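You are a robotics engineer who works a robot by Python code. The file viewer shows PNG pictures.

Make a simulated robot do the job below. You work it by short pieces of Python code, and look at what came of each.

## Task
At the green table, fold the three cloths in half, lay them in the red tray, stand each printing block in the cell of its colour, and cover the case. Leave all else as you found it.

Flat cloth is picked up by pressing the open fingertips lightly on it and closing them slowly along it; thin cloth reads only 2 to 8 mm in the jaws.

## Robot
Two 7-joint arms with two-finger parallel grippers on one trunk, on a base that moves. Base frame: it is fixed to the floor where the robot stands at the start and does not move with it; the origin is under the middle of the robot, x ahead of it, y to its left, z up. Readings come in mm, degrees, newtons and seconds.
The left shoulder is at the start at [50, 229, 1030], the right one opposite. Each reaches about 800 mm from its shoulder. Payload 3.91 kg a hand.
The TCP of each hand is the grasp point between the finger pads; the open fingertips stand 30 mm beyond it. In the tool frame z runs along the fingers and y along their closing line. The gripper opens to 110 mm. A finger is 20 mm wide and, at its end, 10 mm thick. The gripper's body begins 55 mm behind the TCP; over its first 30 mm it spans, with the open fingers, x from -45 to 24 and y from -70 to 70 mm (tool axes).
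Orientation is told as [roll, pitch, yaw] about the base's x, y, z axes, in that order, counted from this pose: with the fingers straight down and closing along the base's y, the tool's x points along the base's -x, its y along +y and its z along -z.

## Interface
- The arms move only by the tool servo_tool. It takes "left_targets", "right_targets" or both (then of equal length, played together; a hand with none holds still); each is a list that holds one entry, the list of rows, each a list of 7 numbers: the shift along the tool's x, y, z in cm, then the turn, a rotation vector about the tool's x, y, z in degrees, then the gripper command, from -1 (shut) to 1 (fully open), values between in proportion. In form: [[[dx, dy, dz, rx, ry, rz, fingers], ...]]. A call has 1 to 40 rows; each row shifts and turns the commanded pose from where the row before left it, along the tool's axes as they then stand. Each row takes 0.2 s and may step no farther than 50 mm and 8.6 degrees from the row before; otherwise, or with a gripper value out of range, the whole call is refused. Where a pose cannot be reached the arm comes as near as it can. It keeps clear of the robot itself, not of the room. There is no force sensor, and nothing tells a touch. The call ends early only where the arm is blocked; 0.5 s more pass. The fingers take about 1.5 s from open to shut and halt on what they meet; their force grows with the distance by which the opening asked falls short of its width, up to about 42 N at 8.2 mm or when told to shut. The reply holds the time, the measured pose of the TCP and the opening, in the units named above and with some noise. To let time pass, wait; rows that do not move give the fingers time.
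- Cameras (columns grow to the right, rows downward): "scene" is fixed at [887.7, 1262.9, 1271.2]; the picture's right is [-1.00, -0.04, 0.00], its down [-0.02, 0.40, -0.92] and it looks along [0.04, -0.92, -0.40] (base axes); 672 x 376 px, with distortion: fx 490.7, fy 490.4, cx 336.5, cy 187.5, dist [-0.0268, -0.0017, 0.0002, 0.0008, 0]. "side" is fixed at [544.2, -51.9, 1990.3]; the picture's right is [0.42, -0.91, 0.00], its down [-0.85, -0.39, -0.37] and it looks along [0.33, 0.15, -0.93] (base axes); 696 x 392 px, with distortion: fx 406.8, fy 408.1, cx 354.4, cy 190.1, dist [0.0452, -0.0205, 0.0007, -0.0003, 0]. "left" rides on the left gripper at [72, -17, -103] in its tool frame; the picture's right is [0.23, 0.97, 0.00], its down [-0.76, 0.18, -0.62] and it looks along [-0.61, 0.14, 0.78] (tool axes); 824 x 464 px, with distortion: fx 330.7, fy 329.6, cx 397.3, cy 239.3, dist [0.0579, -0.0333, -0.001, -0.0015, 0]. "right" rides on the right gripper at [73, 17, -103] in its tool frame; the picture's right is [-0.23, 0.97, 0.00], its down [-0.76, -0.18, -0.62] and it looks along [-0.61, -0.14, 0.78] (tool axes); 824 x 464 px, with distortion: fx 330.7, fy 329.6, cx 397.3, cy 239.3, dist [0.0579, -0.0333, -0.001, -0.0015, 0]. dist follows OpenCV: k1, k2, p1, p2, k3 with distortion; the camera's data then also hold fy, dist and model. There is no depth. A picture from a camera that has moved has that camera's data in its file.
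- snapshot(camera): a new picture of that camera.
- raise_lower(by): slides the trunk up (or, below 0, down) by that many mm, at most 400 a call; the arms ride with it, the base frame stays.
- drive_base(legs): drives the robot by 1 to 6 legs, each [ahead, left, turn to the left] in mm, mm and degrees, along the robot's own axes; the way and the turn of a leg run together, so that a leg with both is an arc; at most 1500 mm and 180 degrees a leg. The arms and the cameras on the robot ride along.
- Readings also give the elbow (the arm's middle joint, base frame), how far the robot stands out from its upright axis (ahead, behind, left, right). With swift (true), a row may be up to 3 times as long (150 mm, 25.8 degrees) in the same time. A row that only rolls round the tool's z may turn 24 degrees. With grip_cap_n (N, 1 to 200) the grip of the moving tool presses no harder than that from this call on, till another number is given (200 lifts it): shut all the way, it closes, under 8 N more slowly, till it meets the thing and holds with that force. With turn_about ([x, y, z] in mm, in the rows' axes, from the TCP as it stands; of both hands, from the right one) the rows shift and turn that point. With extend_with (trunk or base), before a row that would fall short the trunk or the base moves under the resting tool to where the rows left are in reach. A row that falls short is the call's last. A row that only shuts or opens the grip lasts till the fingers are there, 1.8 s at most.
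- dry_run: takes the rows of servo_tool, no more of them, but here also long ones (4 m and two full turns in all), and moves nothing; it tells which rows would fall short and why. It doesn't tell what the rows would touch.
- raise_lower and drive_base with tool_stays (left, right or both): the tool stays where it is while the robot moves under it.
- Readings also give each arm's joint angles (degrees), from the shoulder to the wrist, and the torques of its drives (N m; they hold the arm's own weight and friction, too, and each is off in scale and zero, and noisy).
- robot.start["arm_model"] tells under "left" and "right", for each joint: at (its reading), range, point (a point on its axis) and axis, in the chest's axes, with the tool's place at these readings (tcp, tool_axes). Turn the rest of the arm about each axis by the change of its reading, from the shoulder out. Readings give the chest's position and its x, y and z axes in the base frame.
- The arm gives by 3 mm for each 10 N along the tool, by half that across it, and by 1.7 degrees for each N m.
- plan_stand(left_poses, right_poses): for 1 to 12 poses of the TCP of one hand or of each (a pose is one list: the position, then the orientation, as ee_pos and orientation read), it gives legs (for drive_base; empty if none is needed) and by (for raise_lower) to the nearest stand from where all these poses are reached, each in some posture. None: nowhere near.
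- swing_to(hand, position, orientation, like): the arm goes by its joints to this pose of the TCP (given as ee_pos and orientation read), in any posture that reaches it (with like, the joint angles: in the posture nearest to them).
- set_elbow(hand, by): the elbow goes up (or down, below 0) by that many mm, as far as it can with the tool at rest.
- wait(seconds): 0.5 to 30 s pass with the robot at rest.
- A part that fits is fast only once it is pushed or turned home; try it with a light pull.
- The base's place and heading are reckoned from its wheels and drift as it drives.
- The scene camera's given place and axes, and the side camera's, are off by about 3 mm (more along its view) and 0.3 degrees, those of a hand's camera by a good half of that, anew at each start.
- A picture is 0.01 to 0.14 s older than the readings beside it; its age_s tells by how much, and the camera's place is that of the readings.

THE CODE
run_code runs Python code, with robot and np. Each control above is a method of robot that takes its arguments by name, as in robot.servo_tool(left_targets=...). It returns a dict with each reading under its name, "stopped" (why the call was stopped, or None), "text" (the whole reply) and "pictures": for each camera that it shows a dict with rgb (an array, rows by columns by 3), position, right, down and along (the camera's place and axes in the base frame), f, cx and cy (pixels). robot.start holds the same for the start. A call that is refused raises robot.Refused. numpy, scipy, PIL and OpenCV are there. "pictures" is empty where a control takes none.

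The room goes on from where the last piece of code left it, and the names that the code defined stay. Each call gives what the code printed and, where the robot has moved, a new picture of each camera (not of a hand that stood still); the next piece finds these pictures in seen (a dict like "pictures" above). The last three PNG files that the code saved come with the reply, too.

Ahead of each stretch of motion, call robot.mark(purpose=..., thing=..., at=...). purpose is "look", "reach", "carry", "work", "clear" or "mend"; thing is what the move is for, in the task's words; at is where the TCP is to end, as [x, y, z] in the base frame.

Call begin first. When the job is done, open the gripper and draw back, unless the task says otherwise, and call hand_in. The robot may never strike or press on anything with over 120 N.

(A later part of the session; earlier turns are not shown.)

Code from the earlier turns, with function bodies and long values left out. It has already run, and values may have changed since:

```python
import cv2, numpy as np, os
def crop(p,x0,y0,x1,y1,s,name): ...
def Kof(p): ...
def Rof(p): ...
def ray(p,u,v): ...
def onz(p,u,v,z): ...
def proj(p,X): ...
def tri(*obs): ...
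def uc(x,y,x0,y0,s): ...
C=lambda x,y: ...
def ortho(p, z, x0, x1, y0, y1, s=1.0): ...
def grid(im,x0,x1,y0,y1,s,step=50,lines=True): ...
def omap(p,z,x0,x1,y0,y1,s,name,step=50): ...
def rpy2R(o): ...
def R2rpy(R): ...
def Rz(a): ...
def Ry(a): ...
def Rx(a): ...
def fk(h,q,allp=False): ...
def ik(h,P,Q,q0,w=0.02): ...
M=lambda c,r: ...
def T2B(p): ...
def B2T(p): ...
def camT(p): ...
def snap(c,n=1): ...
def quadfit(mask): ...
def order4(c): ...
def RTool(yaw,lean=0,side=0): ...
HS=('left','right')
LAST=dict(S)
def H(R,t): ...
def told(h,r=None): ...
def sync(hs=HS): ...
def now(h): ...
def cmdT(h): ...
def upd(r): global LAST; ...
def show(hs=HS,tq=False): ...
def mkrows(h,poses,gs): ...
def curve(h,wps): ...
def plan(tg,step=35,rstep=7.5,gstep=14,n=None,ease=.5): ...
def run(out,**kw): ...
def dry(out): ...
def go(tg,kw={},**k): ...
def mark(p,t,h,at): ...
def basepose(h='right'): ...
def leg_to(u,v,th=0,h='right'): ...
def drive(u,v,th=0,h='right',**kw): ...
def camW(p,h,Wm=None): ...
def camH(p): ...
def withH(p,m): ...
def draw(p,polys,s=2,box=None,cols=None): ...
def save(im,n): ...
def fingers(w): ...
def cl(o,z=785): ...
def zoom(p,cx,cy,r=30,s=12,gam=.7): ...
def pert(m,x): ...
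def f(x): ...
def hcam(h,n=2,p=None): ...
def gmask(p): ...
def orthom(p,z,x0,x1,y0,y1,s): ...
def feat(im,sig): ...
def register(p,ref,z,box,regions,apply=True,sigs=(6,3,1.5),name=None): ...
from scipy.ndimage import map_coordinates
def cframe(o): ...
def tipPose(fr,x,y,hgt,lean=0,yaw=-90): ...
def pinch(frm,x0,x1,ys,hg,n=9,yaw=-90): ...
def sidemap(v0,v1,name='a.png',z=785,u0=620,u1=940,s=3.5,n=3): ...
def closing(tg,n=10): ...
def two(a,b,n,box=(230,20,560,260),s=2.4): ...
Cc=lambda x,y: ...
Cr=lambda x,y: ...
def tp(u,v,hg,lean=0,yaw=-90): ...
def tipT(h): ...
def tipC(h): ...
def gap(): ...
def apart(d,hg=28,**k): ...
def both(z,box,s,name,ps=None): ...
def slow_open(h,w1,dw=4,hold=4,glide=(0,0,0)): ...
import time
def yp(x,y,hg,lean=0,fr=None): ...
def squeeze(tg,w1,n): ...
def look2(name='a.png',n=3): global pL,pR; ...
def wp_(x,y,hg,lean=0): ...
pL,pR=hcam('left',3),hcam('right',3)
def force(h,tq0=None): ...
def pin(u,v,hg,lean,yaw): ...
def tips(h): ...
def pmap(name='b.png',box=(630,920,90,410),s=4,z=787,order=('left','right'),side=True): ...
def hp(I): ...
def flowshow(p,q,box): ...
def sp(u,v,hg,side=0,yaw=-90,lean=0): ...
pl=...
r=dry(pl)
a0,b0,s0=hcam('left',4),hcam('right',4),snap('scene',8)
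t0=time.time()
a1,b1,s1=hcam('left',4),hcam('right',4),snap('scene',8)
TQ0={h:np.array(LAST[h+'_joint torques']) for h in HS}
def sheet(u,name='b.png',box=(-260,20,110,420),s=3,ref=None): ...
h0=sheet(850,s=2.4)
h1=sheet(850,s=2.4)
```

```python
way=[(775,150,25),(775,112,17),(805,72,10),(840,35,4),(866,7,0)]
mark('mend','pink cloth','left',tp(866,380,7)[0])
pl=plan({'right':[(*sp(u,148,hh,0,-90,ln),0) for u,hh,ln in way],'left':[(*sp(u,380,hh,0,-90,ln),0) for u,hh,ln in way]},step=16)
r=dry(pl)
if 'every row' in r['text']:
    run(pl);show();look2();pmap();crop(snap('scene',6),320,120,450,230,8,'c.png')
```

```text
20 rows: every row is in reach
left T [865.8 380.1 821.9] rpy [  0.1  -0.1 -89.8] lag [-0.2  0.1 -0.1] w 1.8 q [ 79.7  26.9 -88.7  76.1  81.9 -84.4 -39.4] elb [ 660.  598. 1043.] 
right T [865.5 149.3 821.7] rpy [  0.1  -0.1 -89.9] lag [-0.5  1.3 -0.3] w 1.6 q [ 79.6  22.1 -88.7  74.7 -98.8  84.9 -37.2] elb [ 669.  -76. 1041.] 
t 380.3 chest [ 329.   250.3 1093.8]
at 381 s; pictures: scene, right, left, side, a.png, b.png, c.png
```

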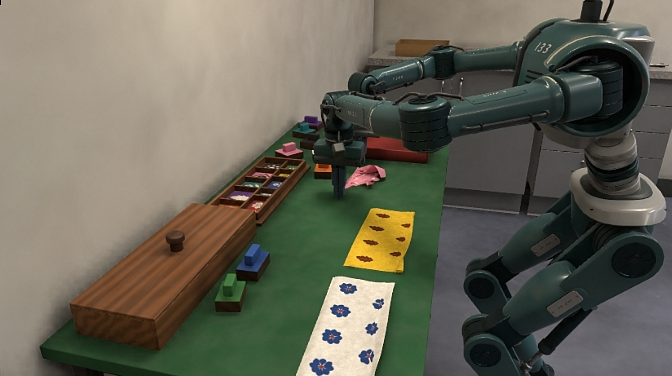

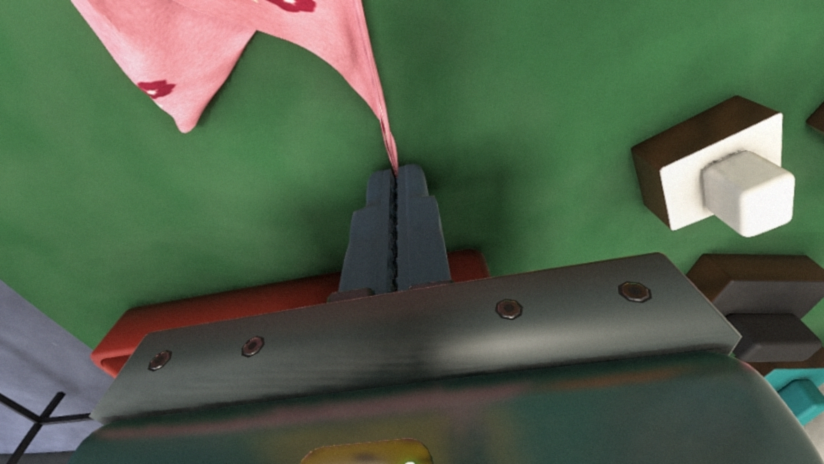

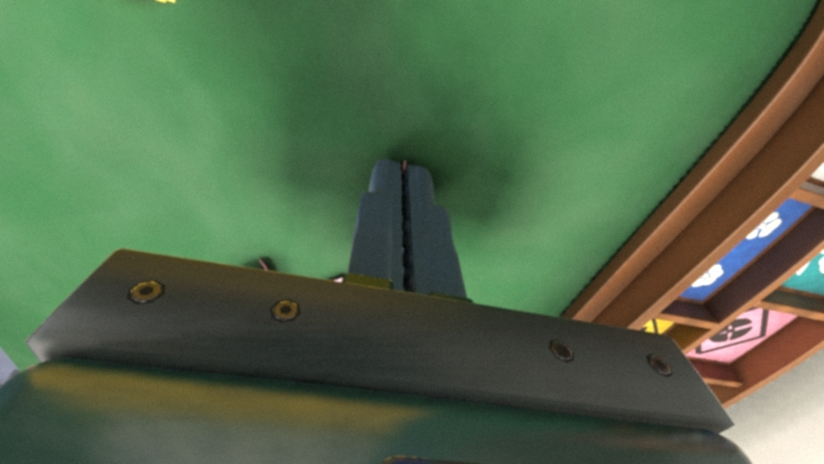

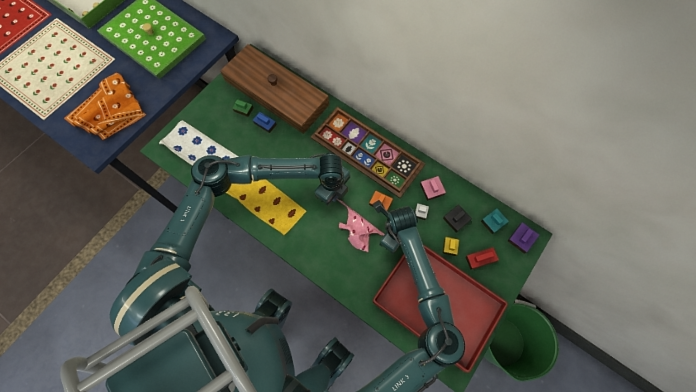

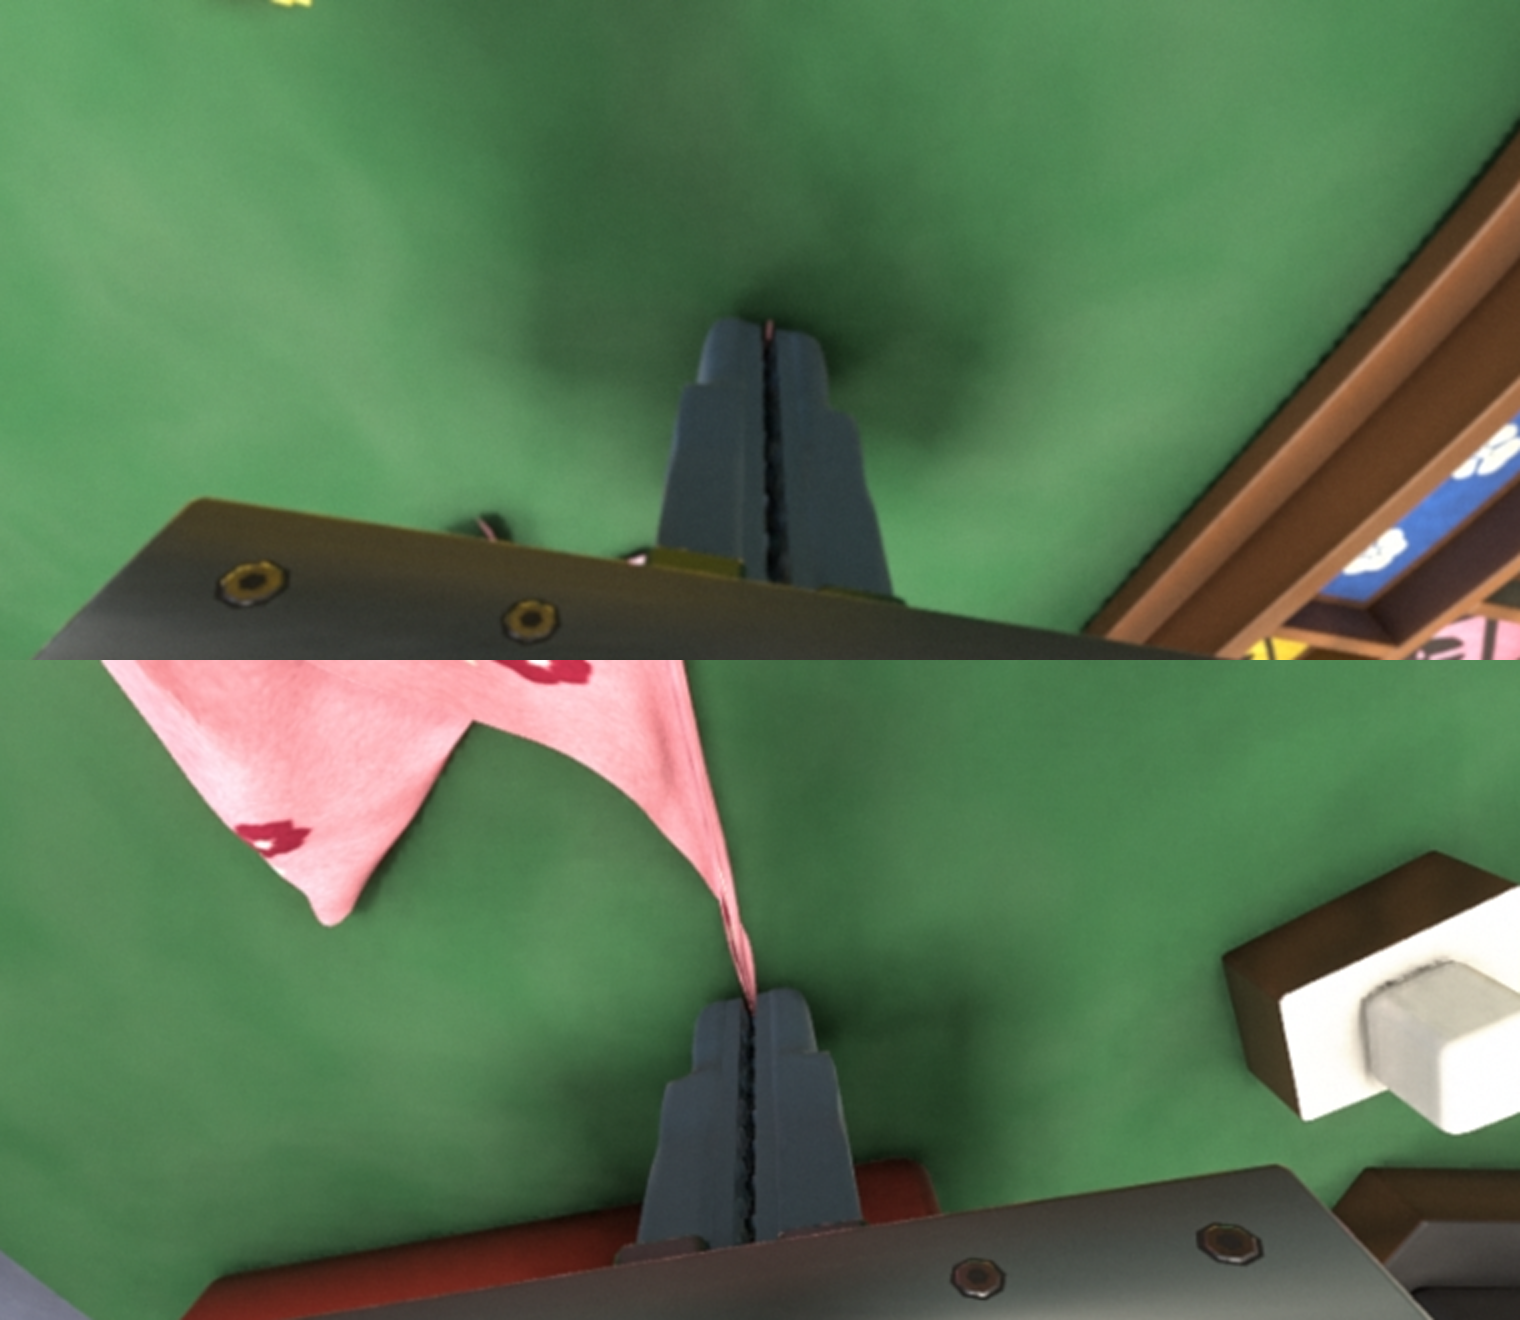

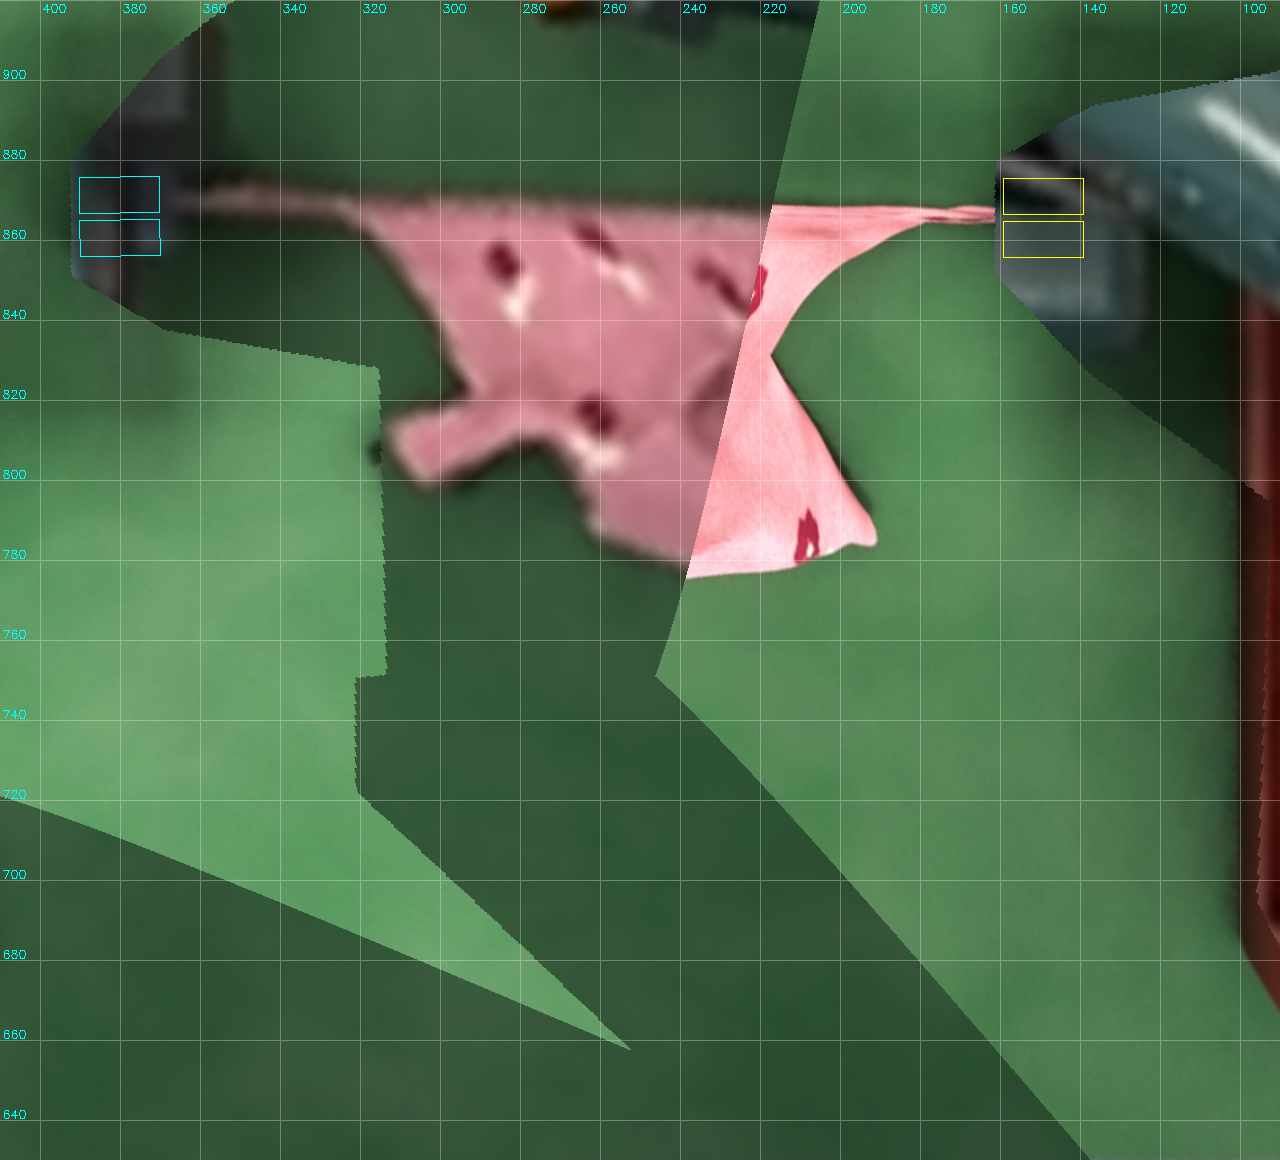

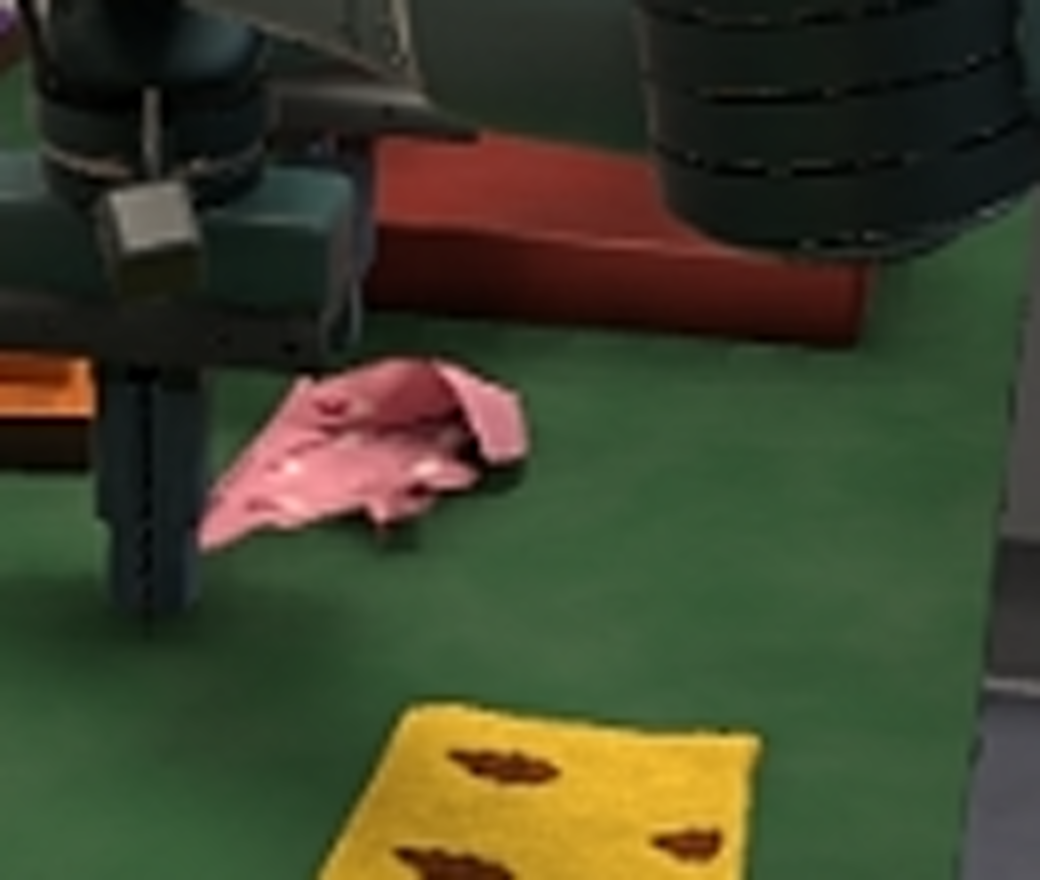

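```python
go({'right':[(*sp(866,148,8),16),(*sp(866,150,35),30),(*pin(862,215,85,-5,-177),70)],'left':[(*sp(866,380,8),16),(*sp(860,385,35),30),(*pin(735,290,85,5,0),70)]},step=25,gstep=8);show()
look2();pmap();crop(snap('scene',6),320,120,450,230,8,'c.png')
```

```text
left T [738.2 291.  900.8] rpy [ 0.  -5.2  0. ] lag [0.1 1.  0. ] w 69.7 q [ 83.9  24.5 -83.8 107.7  80.7 -94.6  83. ] elb [ 667.  586. 1065.] 
right T [858.6 216.2 900.8] rpy [   0.    -4.8 -177. ] lag [-0.4  1.4  0.1] w 69.9 q [ 87.   10.9 -85.3  66.3 -90.5  95.5  52.5] elb [ 688.  -18. 1078.] 
t 384.9 chest [ 329.   250.6 1093.3]
at 385 s; pictures: scene, right, left, side, a.png, b.png, c.png
```

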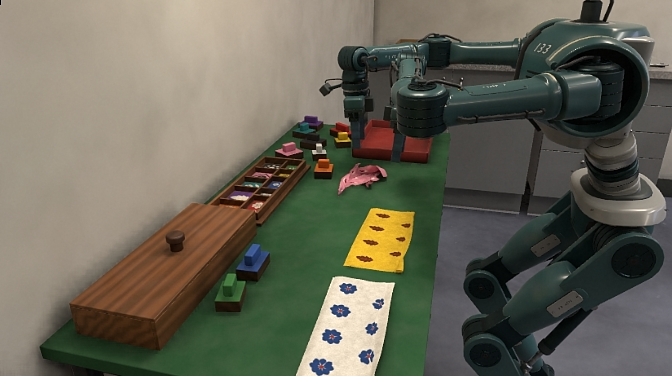

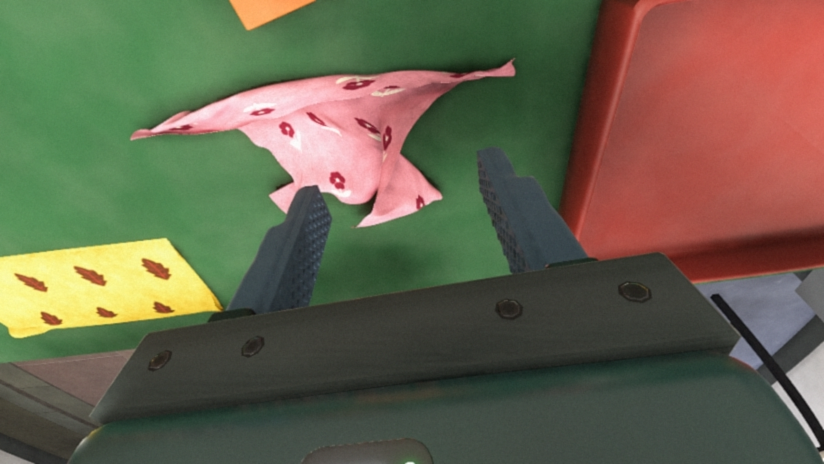

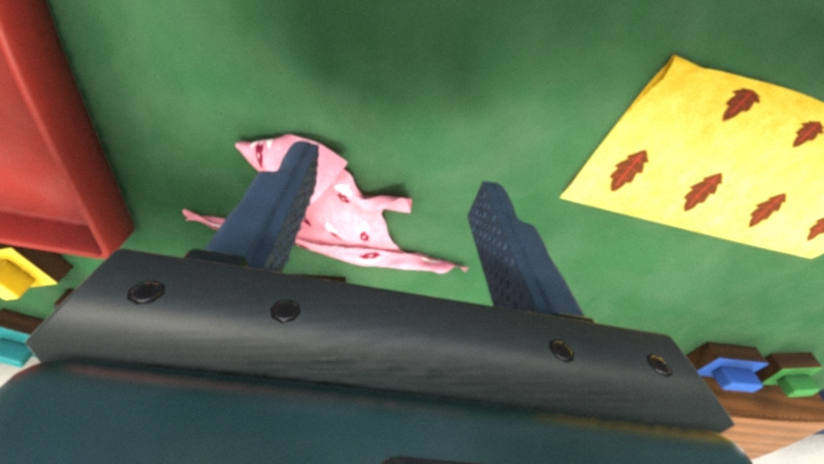

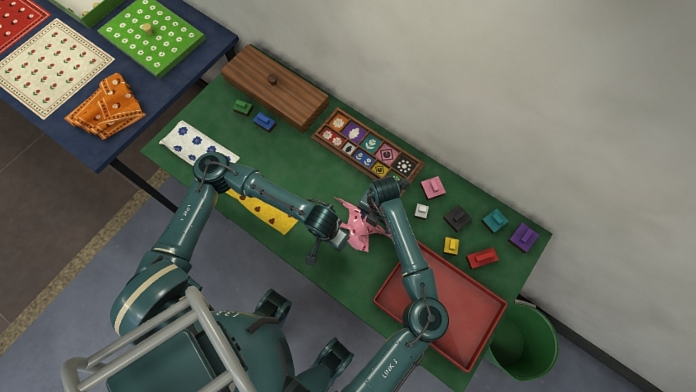

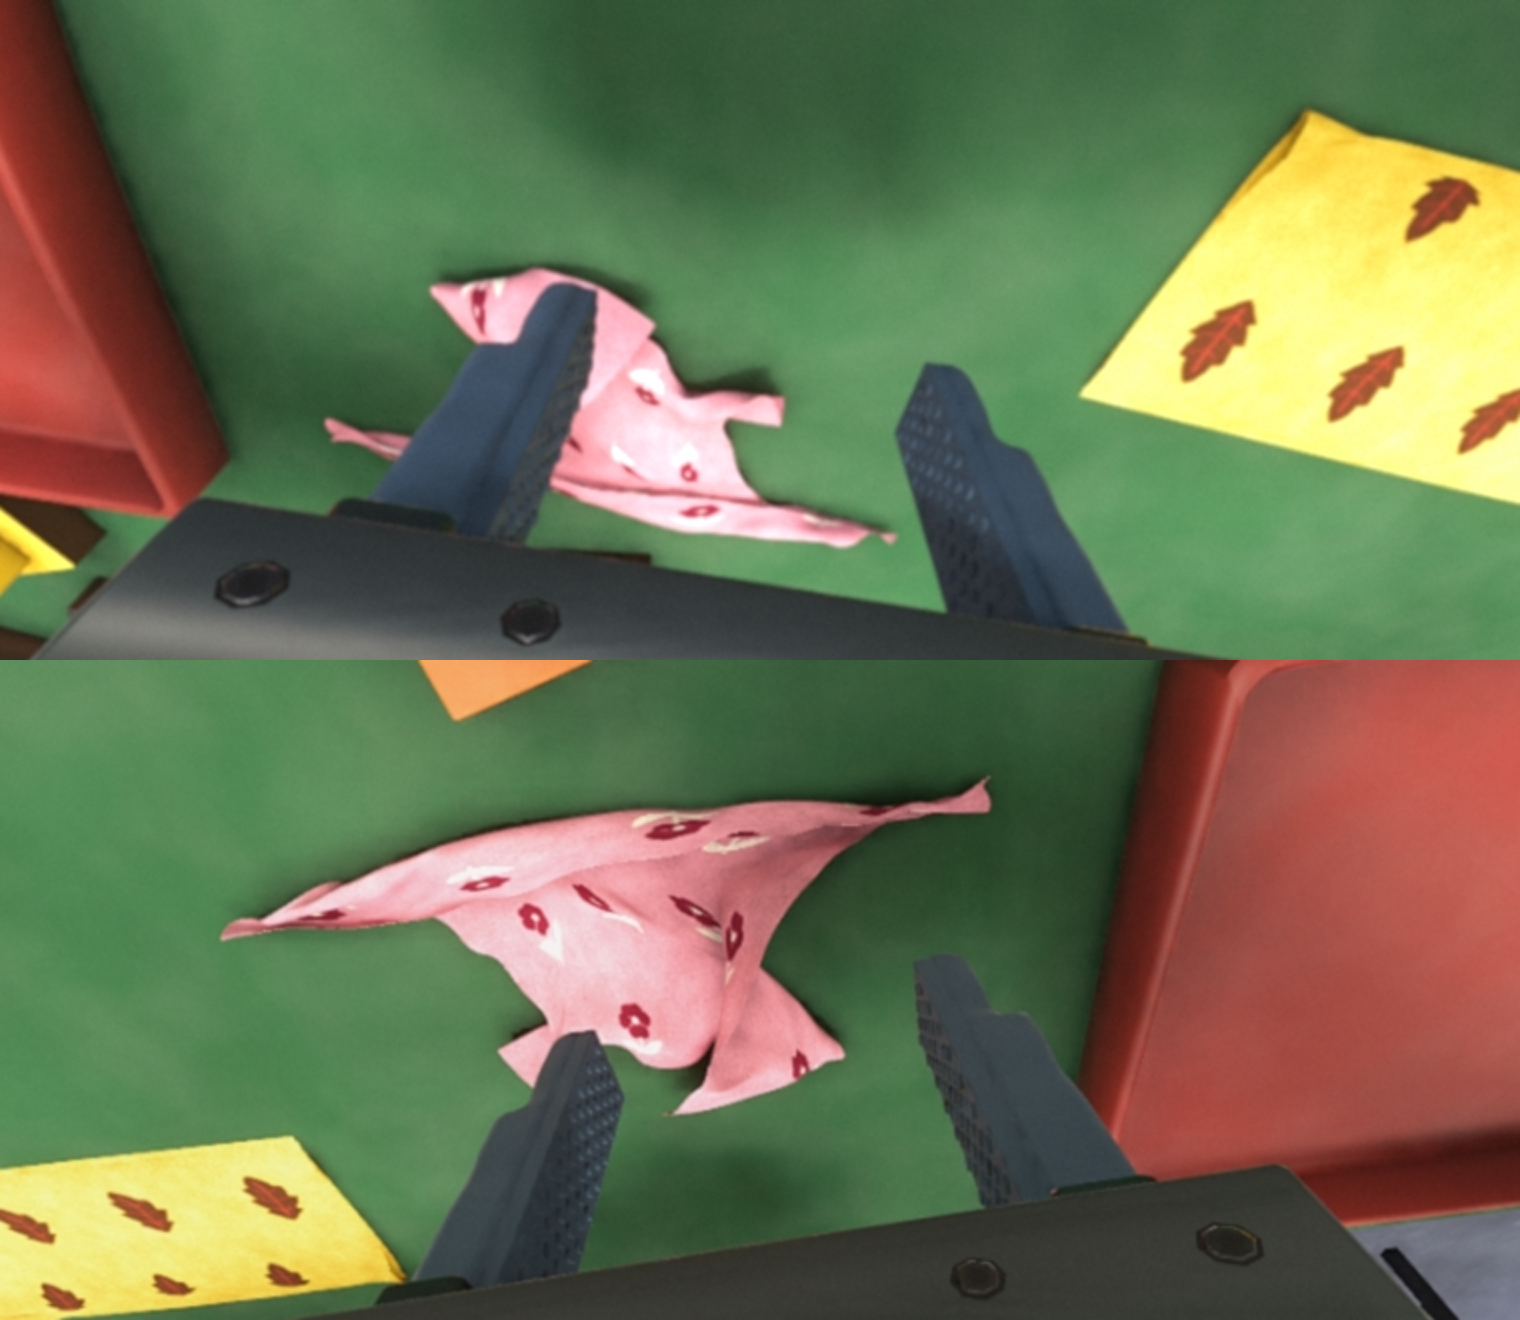

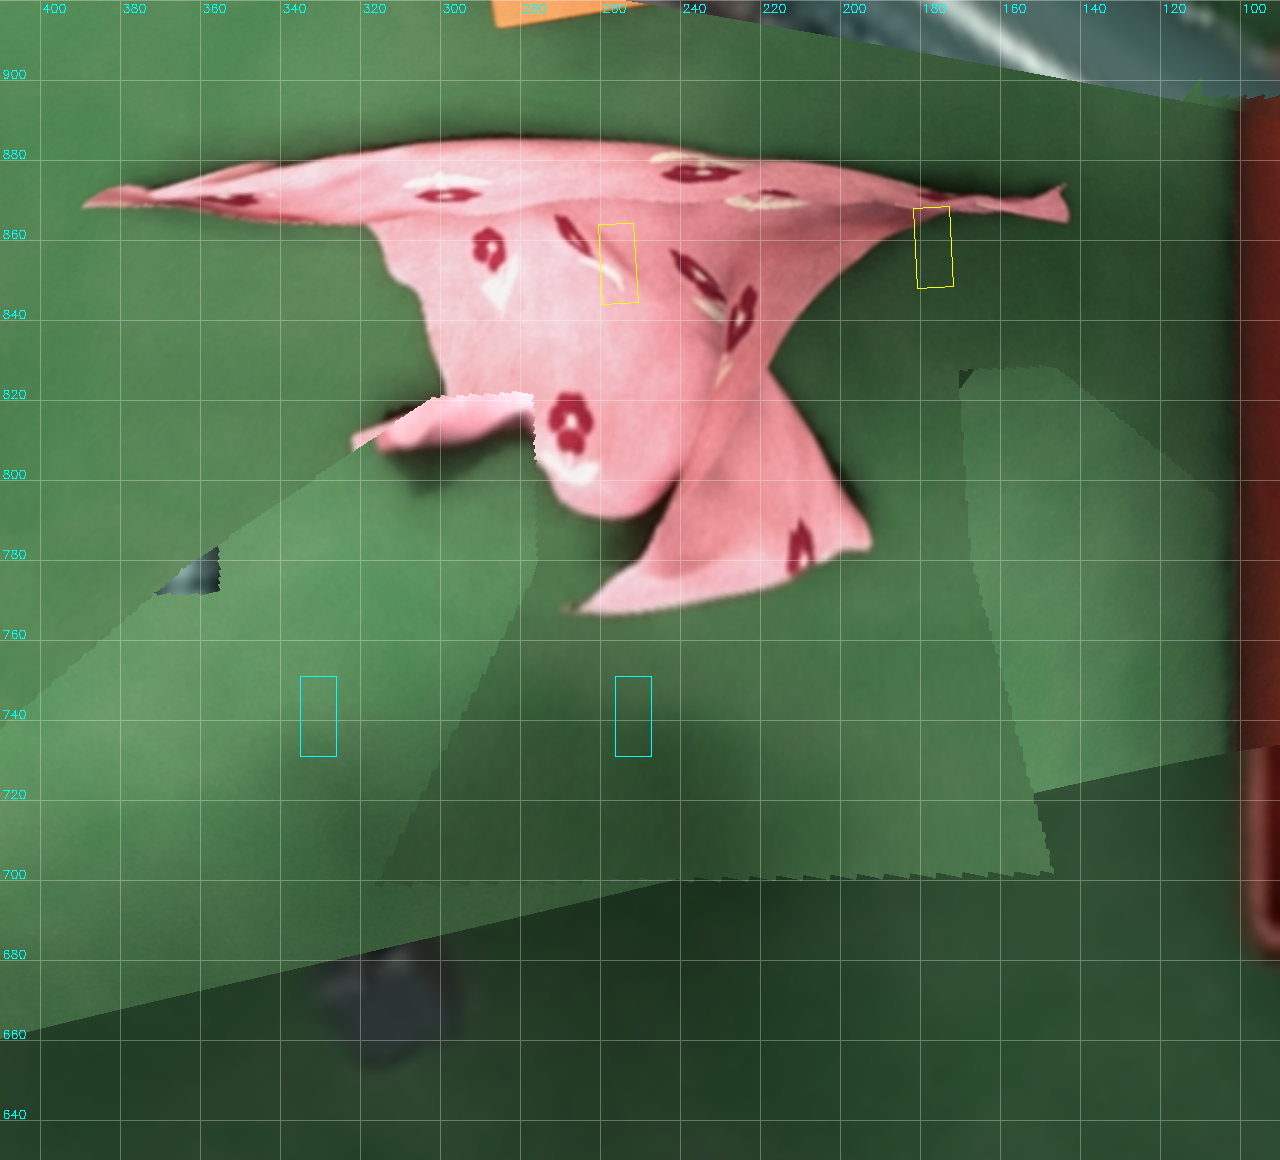

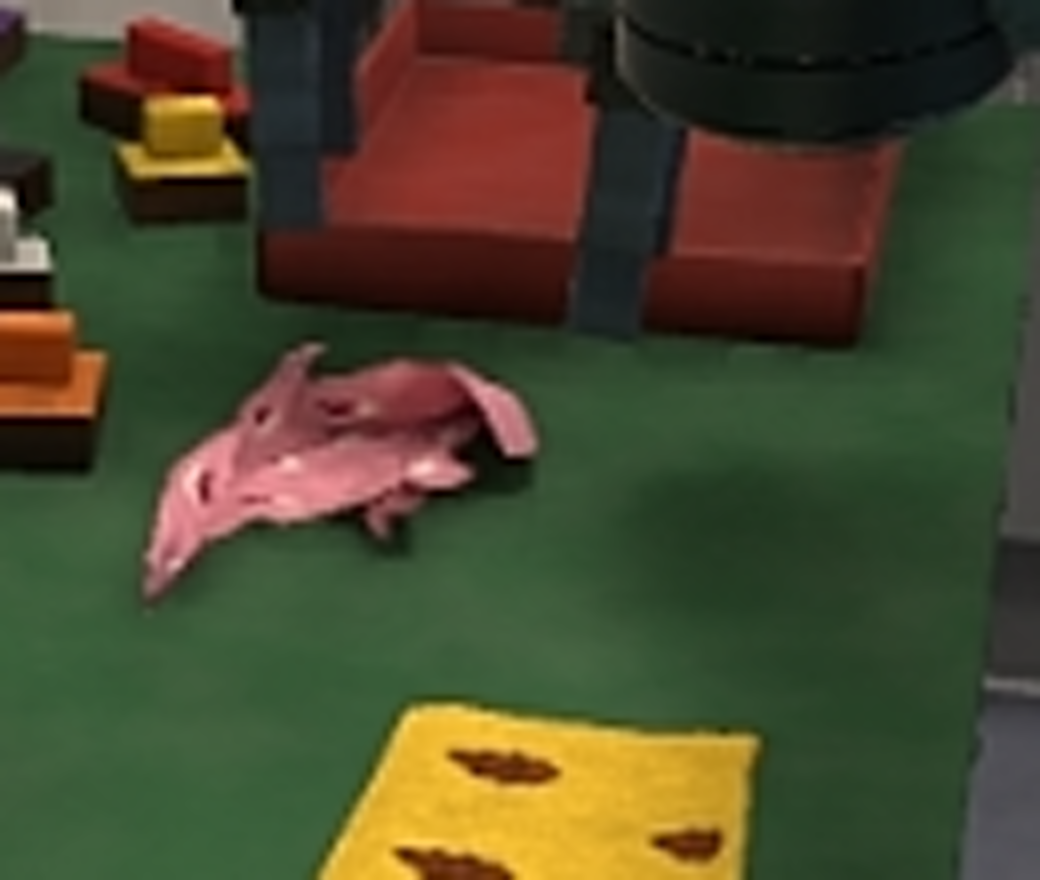

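```python
from scipy.optimize import minimize
class Net:
    def __init__(s,n=12,diag=2,ft=1.,fc=1.,fd=1.,lam=(.55,.55),mu=.02):
        s.n=n;h=250/(n-1);g=np.stack(np.meshgrid(np.arange(n),np.arange(n),indexing='ij'),-1).reshape(-1,2);s.X=g*h;I=lambda i,j:i*n+j;E=[];D=[]
        for i in range(n):
            for j in range(n):
                if i<n-1:E.append((I(i,j),I(i+1,j)));D.append(0)
                if j<n-1:E.append((I(i,j),I(i,j+1)));D.append(0)
                if i<n-1 and j<n-1:
                    if diag==2 or (i+j)%2==0:E.append((I(i,j),I(i+1,j+1)));D.append(1)
                    if diag==2 or (i+j)%2==1:E.append((I(i+1,j),I(i,j+1)));D.append(1)
        s.E=np.array(E);D=np.array(D);s.L0=np.linalg.norm(s.X[s.E[:,0]]-s.X[s.E[:,1]],axis=1)
        s.x=(s.X-125)*lam+np.random.RandomState(0).randn(n*n,2)*.2;s.r=s.len(s.x)[0];s.ft=ft*np.where(D,fd,1);s.fc=fc*np.where(D,fd,1);s.mu=mu;s.k=1.;s.I=I
    def len(s,x):
        d=x[s.E[:,0]]-x[s.E[:,1]];return np.sqrt((d*d).sum(1)+1e-6),d
    def step(s,idx,tg,cap=1e3):
        x0=s.x.copy();N=len(x0)
        def f(z):
            x=z.reshape(-1,2);L,d=s.len(x);e=L-s.r;t=np.clip(s.k*e,-s.fc,s.ft);en=(t*e-t*t/2/s.k).sum();o=np.maximum(L-s.L0,0);en+=10*(o*o).sum();t=t+20*o
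            g=np.zeros_like(x);v=d*(t/L)[:,None]
            for c in(0,1): g[:,c]=np.bincount(s.E[:,0],v[:,c],N)-np.bincount(s.E[:,1],v[:,c],N)
            m=x-x0;q=np.sqrt((m*m).sum(1)+.1);en+=s.mu*q.sum();g+=s.mu*m/q[:,None]
            p=x[idx]-tg;q=np.sqrt((p*p).sum(1)+1e-9);w=np.minimum(10*q,cap);en+=(w*q-w*w/20).sum();g[idx]+=p*(w/q)[:,None]
            return en,g.ravel()
        s.x=minimize(f,x0.ravel(),jac=True,method='L-BFGS-B',options=dict(maxiter=250)).x.reshape(-1,2)
        L=s.len(s.x)[0];s.r=np.minimum(L-np.clip(s.k*(L-s.r),-s.fc,s.ft)/s.k,s.L0)
    def op(s,ij,cap=30,scale=1.,tg=None,steps=25):
        idx=np.array([s.I(*a) for a in ij]);p0=s.x[idx].copy()
        if tg is None:
            A=s.X[idx]-s.X[idx].mean(0);B=p0-p0.mean(0);th=np.arctan2((A[:,0]*B[:,1]-A[:,1]*B[:,0]).sum(),(A*B).sum());tg=scale*A@np.array([[np.cos(th),np.sin(th)],[-np.sin(th),np.cos(th)]])+p0.mean(0)
        for t in np.arange(1,steps+1)/steps: s.step(idx,p0+(tg-p0)*t,cap)
        s.step(idx,tg,0)
    def area(s):
        im=np.zeros((500,500),np.uint8);x=(s.x-s.x.mean(0)+250).reshape(s.n,s.n,2)
        for i in range(s.n-1):
            for j in range(s.n-1):
                for t in ((x[i,j],x[i+1,j],x[i,j+1]),(x[i+1,j+1],x[i+1,j],x[i,j+1])): cv2.fillConvexPoly(im,np.int32(np.array(t)*16),1,shift=4)
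        return im.sum()/62500
    def img(s,txt=''):
        im=np.full((300,300,3),255,np.uint8);x=(s.x-s.x.mean(0))*.9+150;L=s.len(s.x)[0]/s.L0
        for (a,b),l,l0 in zip(s.E,L,s.L0):
            if l0<25: cv2.line(im,(int(x[a,1]),int(x[a,0])),(int(x[b,1]),int(x[b,0])),(int(255*(1-min(l,1))),int(160*min(l,1)),0),1,cv2.LINE_AA)
        cv2.putText(im,f'{txt} {s.area():.2f}',(3,12),0,.45,(0,0,0));return im
import copy
rows=[];t0=time.time()
for kw,cap in ((dict(diag=2),30),(dict(diag=1),30),(dict(diag=2,fc=.3),30),(dict(diag=2,fc=.3),10)):
    m=Net(**kw);ims=[];m.op([(0,0),(0,11)],scale=.98);ims.append(m.img('F edge'))
    m.op([(11,0),(11,11)],scale=.95);ims.append(m.img('N edge'))
    m.op([(0,0),(0,5),(11,0),(11,5)],cap);ims.append(m.img('left'))
    m.op([(0,6),(0,11),(11,6),(11,11)],cap);ims.append(m.img('right'))
    m.op([(3,0),(8,0),(3,11),(8,11)],cap);ims.append(m.img('cross'))
    rows.append(np.hstack(ims))
save(np.vstack(rows),'a.png');print(time.time()-t0)
```

```text
12.228465557098389
at 385 s; pictures: a.png
```

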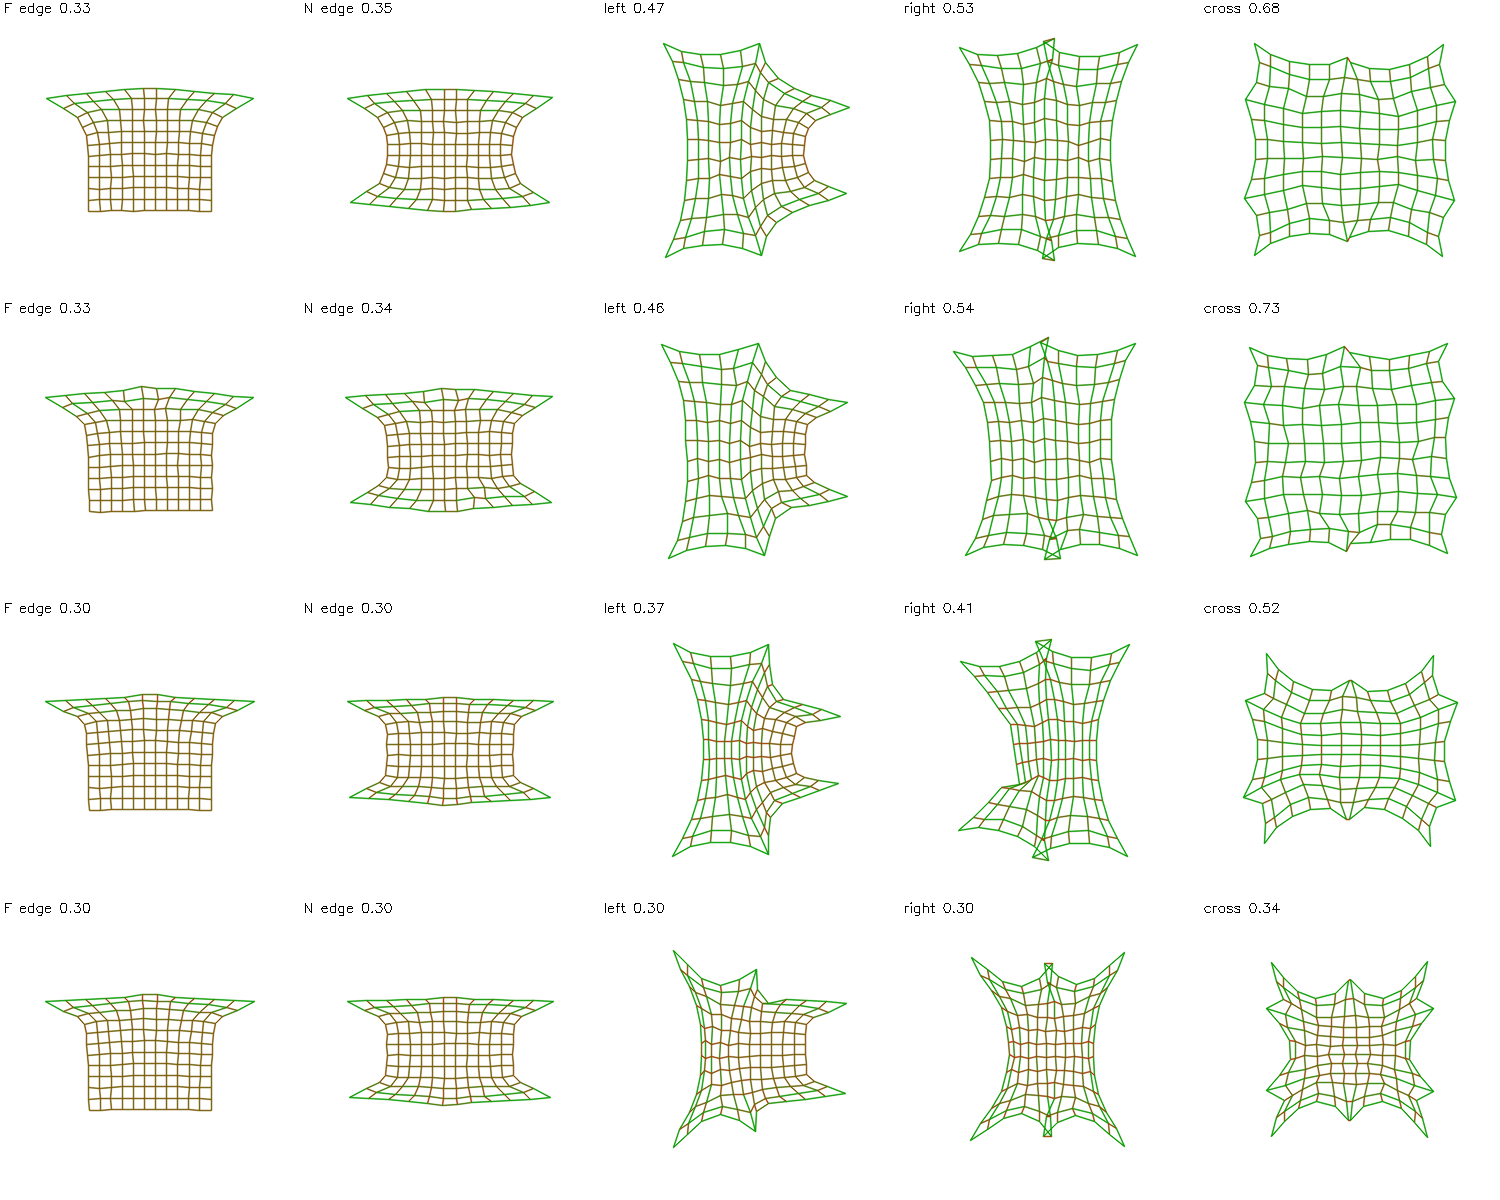

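```python
from scipy.interpolate import RBFInterpolator
FM=np.array([(26,31.5),(26,94),(26,156),(26,219),(88,63),(88,125),(88,188),(149,31),(149,94),(149,156),(149,219),(211,63),(211,125),(211,188),(0,0),(0,250),(250,0),(250,250)],float)
S0=np.array([(725,346),(730,292),(756,236),(747,178),(758,310),(768,271),(767,216),(798,304),(801,273),(801,237),(792,192),(827,302),(832,250),(840,194),(712,377),(747,146),(818,365),(867,131)],float)
ex=[((125,0),(795,328)),((100,250),(765,187)),((0,125),(733,255)),((250,125),(845,250)),((0,70),(720,312)),((0,190),(743,203)),((250,60),(838,303)),((250,190),(859,195)),((190,250),(812,152)),((60,0),(748,357)),((200,0),(817,328))]
obs2={4:(731,296),5:(738,264),6:(749,217),7:(781,292),8:(788,268),9:(802,233),10:(800,204),12:(844,251),14:(728,357),16:(813,333),17:(861,131),15:(728,163)}
obs3={4:(718,286),5:(738,262),6:(753,244),7:(765,267),8:(778,250),9:(803,231),10:(802,218),11:(816,264),12:(835,223),14:(728,340),16:(800,314),15:(722,190)}
class Net2(Net):
    rmin=.38;kc=1.
    def setx(s,M,P):
        s.x=RBFInterpolator(M,P,kernel='thin_plate_spline',smoothing=30)(s.X);s.r=np.clip(s.len(s.x)[0],s.rmin*s.L0,s.L0)
    def at(s,M):
        g=s.x.reshape(s.n,s.n,2);c=(np.array(M,float)/250*(s.n-1)).T;return np.stack([map_coordinates(g[...,k],c,order=1,mode='nearest') for k in(0,1)],1)
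    def step(s,idx,tg,cap=1e3,it=200):
        x0=s.x.copy();N=len(x0);lm=s.rmin*s.L0;E0,E1=s.E.T
        def f(z):
            x=z.reshape(-1,2);L,d=s.len(x);e=L-s.r;t=np.clip(s.k*e,-s.fc,s.ft);en=(t*e-t*t/2/s.k).sum();o=np.maximum(L-s.L0,0);c=np.minimum(L-lm,0);en+=10*(o*o).sum()+.5*s.kc*(c*c).sum();t=t+20*o+s.kc*c
            g=np.zeros_like(x);v=d*(t/L)[:,None]
            for c in(0,1): g[:,c]=np.bincount(E0,v[:,c],N)-np.bincount(E1,v[:,c],N)
            m=x-x0;q=np.sqrt((m*m).sum(1)+.1);en+=s.mu*q.sum();g+=s.mu*m/q[:,None]
            p=x[idx]-tg;q=np.sqrt((p*p).sum(1)+1e-9);w=np.minimum(10*q,cap);en+=(w*q-w*w/20).sum();g[idx]+=p*(w/q)[:,None]
            return en,g.ravel()
        s.x=minimize(f,x0.ravel(),jac=True,method='L-BFGS-B',options=dict(maxiter=it)).x.reshape(-1,2)
        L=s.len(s.x)[0];s.r=np.clip(L-np.clip(s.k*(L-s.r),-s.fc,s.ft)/s.k,lm,s.L0)
    def drag(s,idx,d,cap=1e3,steps=12,it=200):
        p0=s.x[idx].copy()
        for t in np.arange(1,steps+1)/steps: s.step(idx,p0+np.array(d)*t,cap,it)
M0=np.vstack([FM,[a for a,b in ex]]);P0=np.vstack([S0,[b for a,b in ex]]);res=[];t0=time.time()
for diag in (1,2):
  for fc in (.03,.15,.5):
    for fd in (.3,1,3):
      for kc in (.01,.1):
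        m=Net2(diag=diag,fc=fc,fd=fd,mu=.005);m.kc=kc;m.setx(M0,P0)
        idx=np.array([np.argmin(np.linalg.norm(m.x-p,axis=1)) for p in ((734,301),(753,202),(836,290),(846,196))])
        m.drag(idx,[(-42,1),(-50,0),(20,1),(16,1)]);f=m.at(FM);e2=np.sqrt(np.mean([np.sum((f[k]-o)**2) for k,o in obs2.items()]));i2=m.img(f'{diag} {fc} {fd} {kc}');w2=f[7,1]-f[10,1]
        m.drag(idx[[0,3]],[(-23,9),(14,-11)]);f=m.at(FM);e3=np.sqrt(np.mean([np.sum((f[k]-o)**2) for k,o in obs3.items()]));res.append((round(e2+e3,1),round(e2,1),round(e3,1),diag,fc,fd,kc,round(w2),round(f[7,1]-f[10,1]),i2,m.img()))
res.sort(key=lambda r:r[0])
for r in res[:12]+res[-3:]: print(r[:9])
save(np.vstack([np.hstack([r[k] for r in res[:5]]) for k in(9,10)]),'a.png');print(time.time()-t0)
```

```text
(np.float64(28.0), np.float64(13.3), np.float64(14.7), 2, 0.03, 1, 0.1, 77, 42)
(np.float64(28.8), np.float64(12.6), np.float64(16.2), 1, 0.03, 3, 0.1, 76, 41)
(np.float64(30.0), np.float64(13.1), np.float64(16.9), 2, 0.15, 1, 0.01, 84, 44)
(np.float64(30.0), np.float64(11.9), np.float64(18.2), 2, 0.15, 3, 0.1, 80, 46)
(np.float64(30.2), np.float64(15.4), np.float64(14.7), 2, 0.03, 0.3, 0.1, 86, 49)
(np.float64(30.2), np.float64(13.2), np.float64(17.0), 2, 0.15, 1, 0.1, 85, 49)
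(np.float64(30.3), np.float64(12.3), np.float64(18.0), 2, 0.03, 3, 0.1, 73, 39)
(np.float64(30.4), np.float64(11.8), np.float64(18.6), 2, 0.15, 3, 0.01, 79, 41)
(np.float64(31.1), np.float64(12.4), np.float64(18.7), 1, 0.15, 3, 0.1, 85, 49)
(np.float64(31.1), np.float64(13.8), np.float64(17.3), 2, 0.03, 1, 0.01, 74, 31)
(np.float64(31.4), np.float64(15.3), np.float64(16.2), 2, 0.03, 0.3, 0.01, 83, 40)
(np.float64(31.5), np.float64(12.5), np.float64(19.0), 2, 0.5, 3, 0.01, 86, 56)
(np.float64(37.2), np.float64(17.3), np.float64(19.9), 1, 0.5, 0.3, 0.1, 110, 76)
(np.float64(38.1), np.float64(17.4), np.float64(20.6), 2, 0.5, 0.3, 0.01, 110, 76)
(np.float64(38.3), np.float64(17.5), np.float64(20.9), 2, 0.5, 0.3, 0.1, 110, 79)
21.809061288833618
at 385 s; pictures: a.png
```

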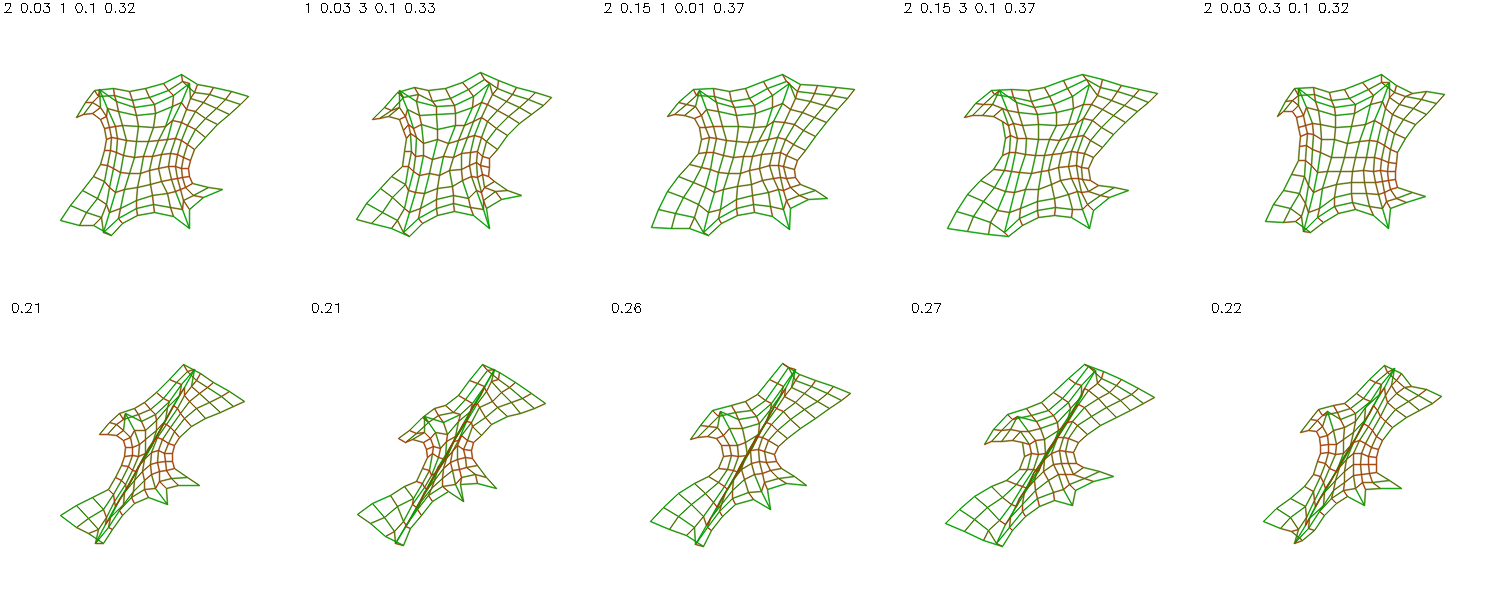

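```python
import os,shutil,importlib.util
print(os.cpu_count(),[m for m in ('numba','jax','torch','cffi','Cython') if importlib.util.find_spec(m)],shutil.which('gcc'),shutil.which('cc'))
m=Net2(diag=2,fc=.15,fd=1,mu=.005);m.kc=.1;m.setx(M0,P0)
def pf(m,idx):
    L,d=m.len(m.x);t=np.clip(m.k*(L-m.r),-m.fc,m.ft)+20*np.maximum(L-m.L0,0)+m.kc*np.minimum(L-m.rmin*m.L0,0);g=np.zeros_like(m.x);v=d*(t/L)[:,None];np.add.at(g,m.E[:,0],v);np.add.at(g,m.E[:,1],-v);return np.linalg.norm(g[idx],axis=1)
idx=np.array([np.argmin(np.linalg.norm(m.x-p,axis=1)) for p in ((734,301),(753,202),(836,290),(846,196))])
m.drag(idx,[(-42,1),(-50,0),(20,1),(16,1)]);print('pin forces',pf(m,idx))
m.drag(idx[[0,3]],[(-23,9),(14,-11)]);print(pf(m,idx));m.step(idx,m.x[idx],0);ims=[m.img('S3')]
m.op([(0,0),(0,11)],cap=80,scale=.98);ims.append(m.img('now'));NOW=copy.deepcopy(m)
for cap in (18,40,100):
    m=copy.deepcopy(NOW);r=[]
    m.op([(11,0),(11,11)],80,scale=.95);r.append(m.img('N edge'))
    m.op([(0,0),(0,5),(11,0),(11,5)],cap);r.append(m.img('left'))
    m.op([(0,6),(0,11),(11,6),(11,11)],cap);r.append(m.img('right'))
    m.op([(3,0),(8,0),(3,11),(8,11)],cap);r.append(m.img('cross'))
    rows.append(np.hstack([ims[1]]+r))
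save(np.vstack(rows[-3:]),'a.png')
```

```text
2 [] None None
pin forces [13.1 10.2  9.5 12. ]
[49.   0.   0.  48.7]
at 385 s; pictures: a.png
```

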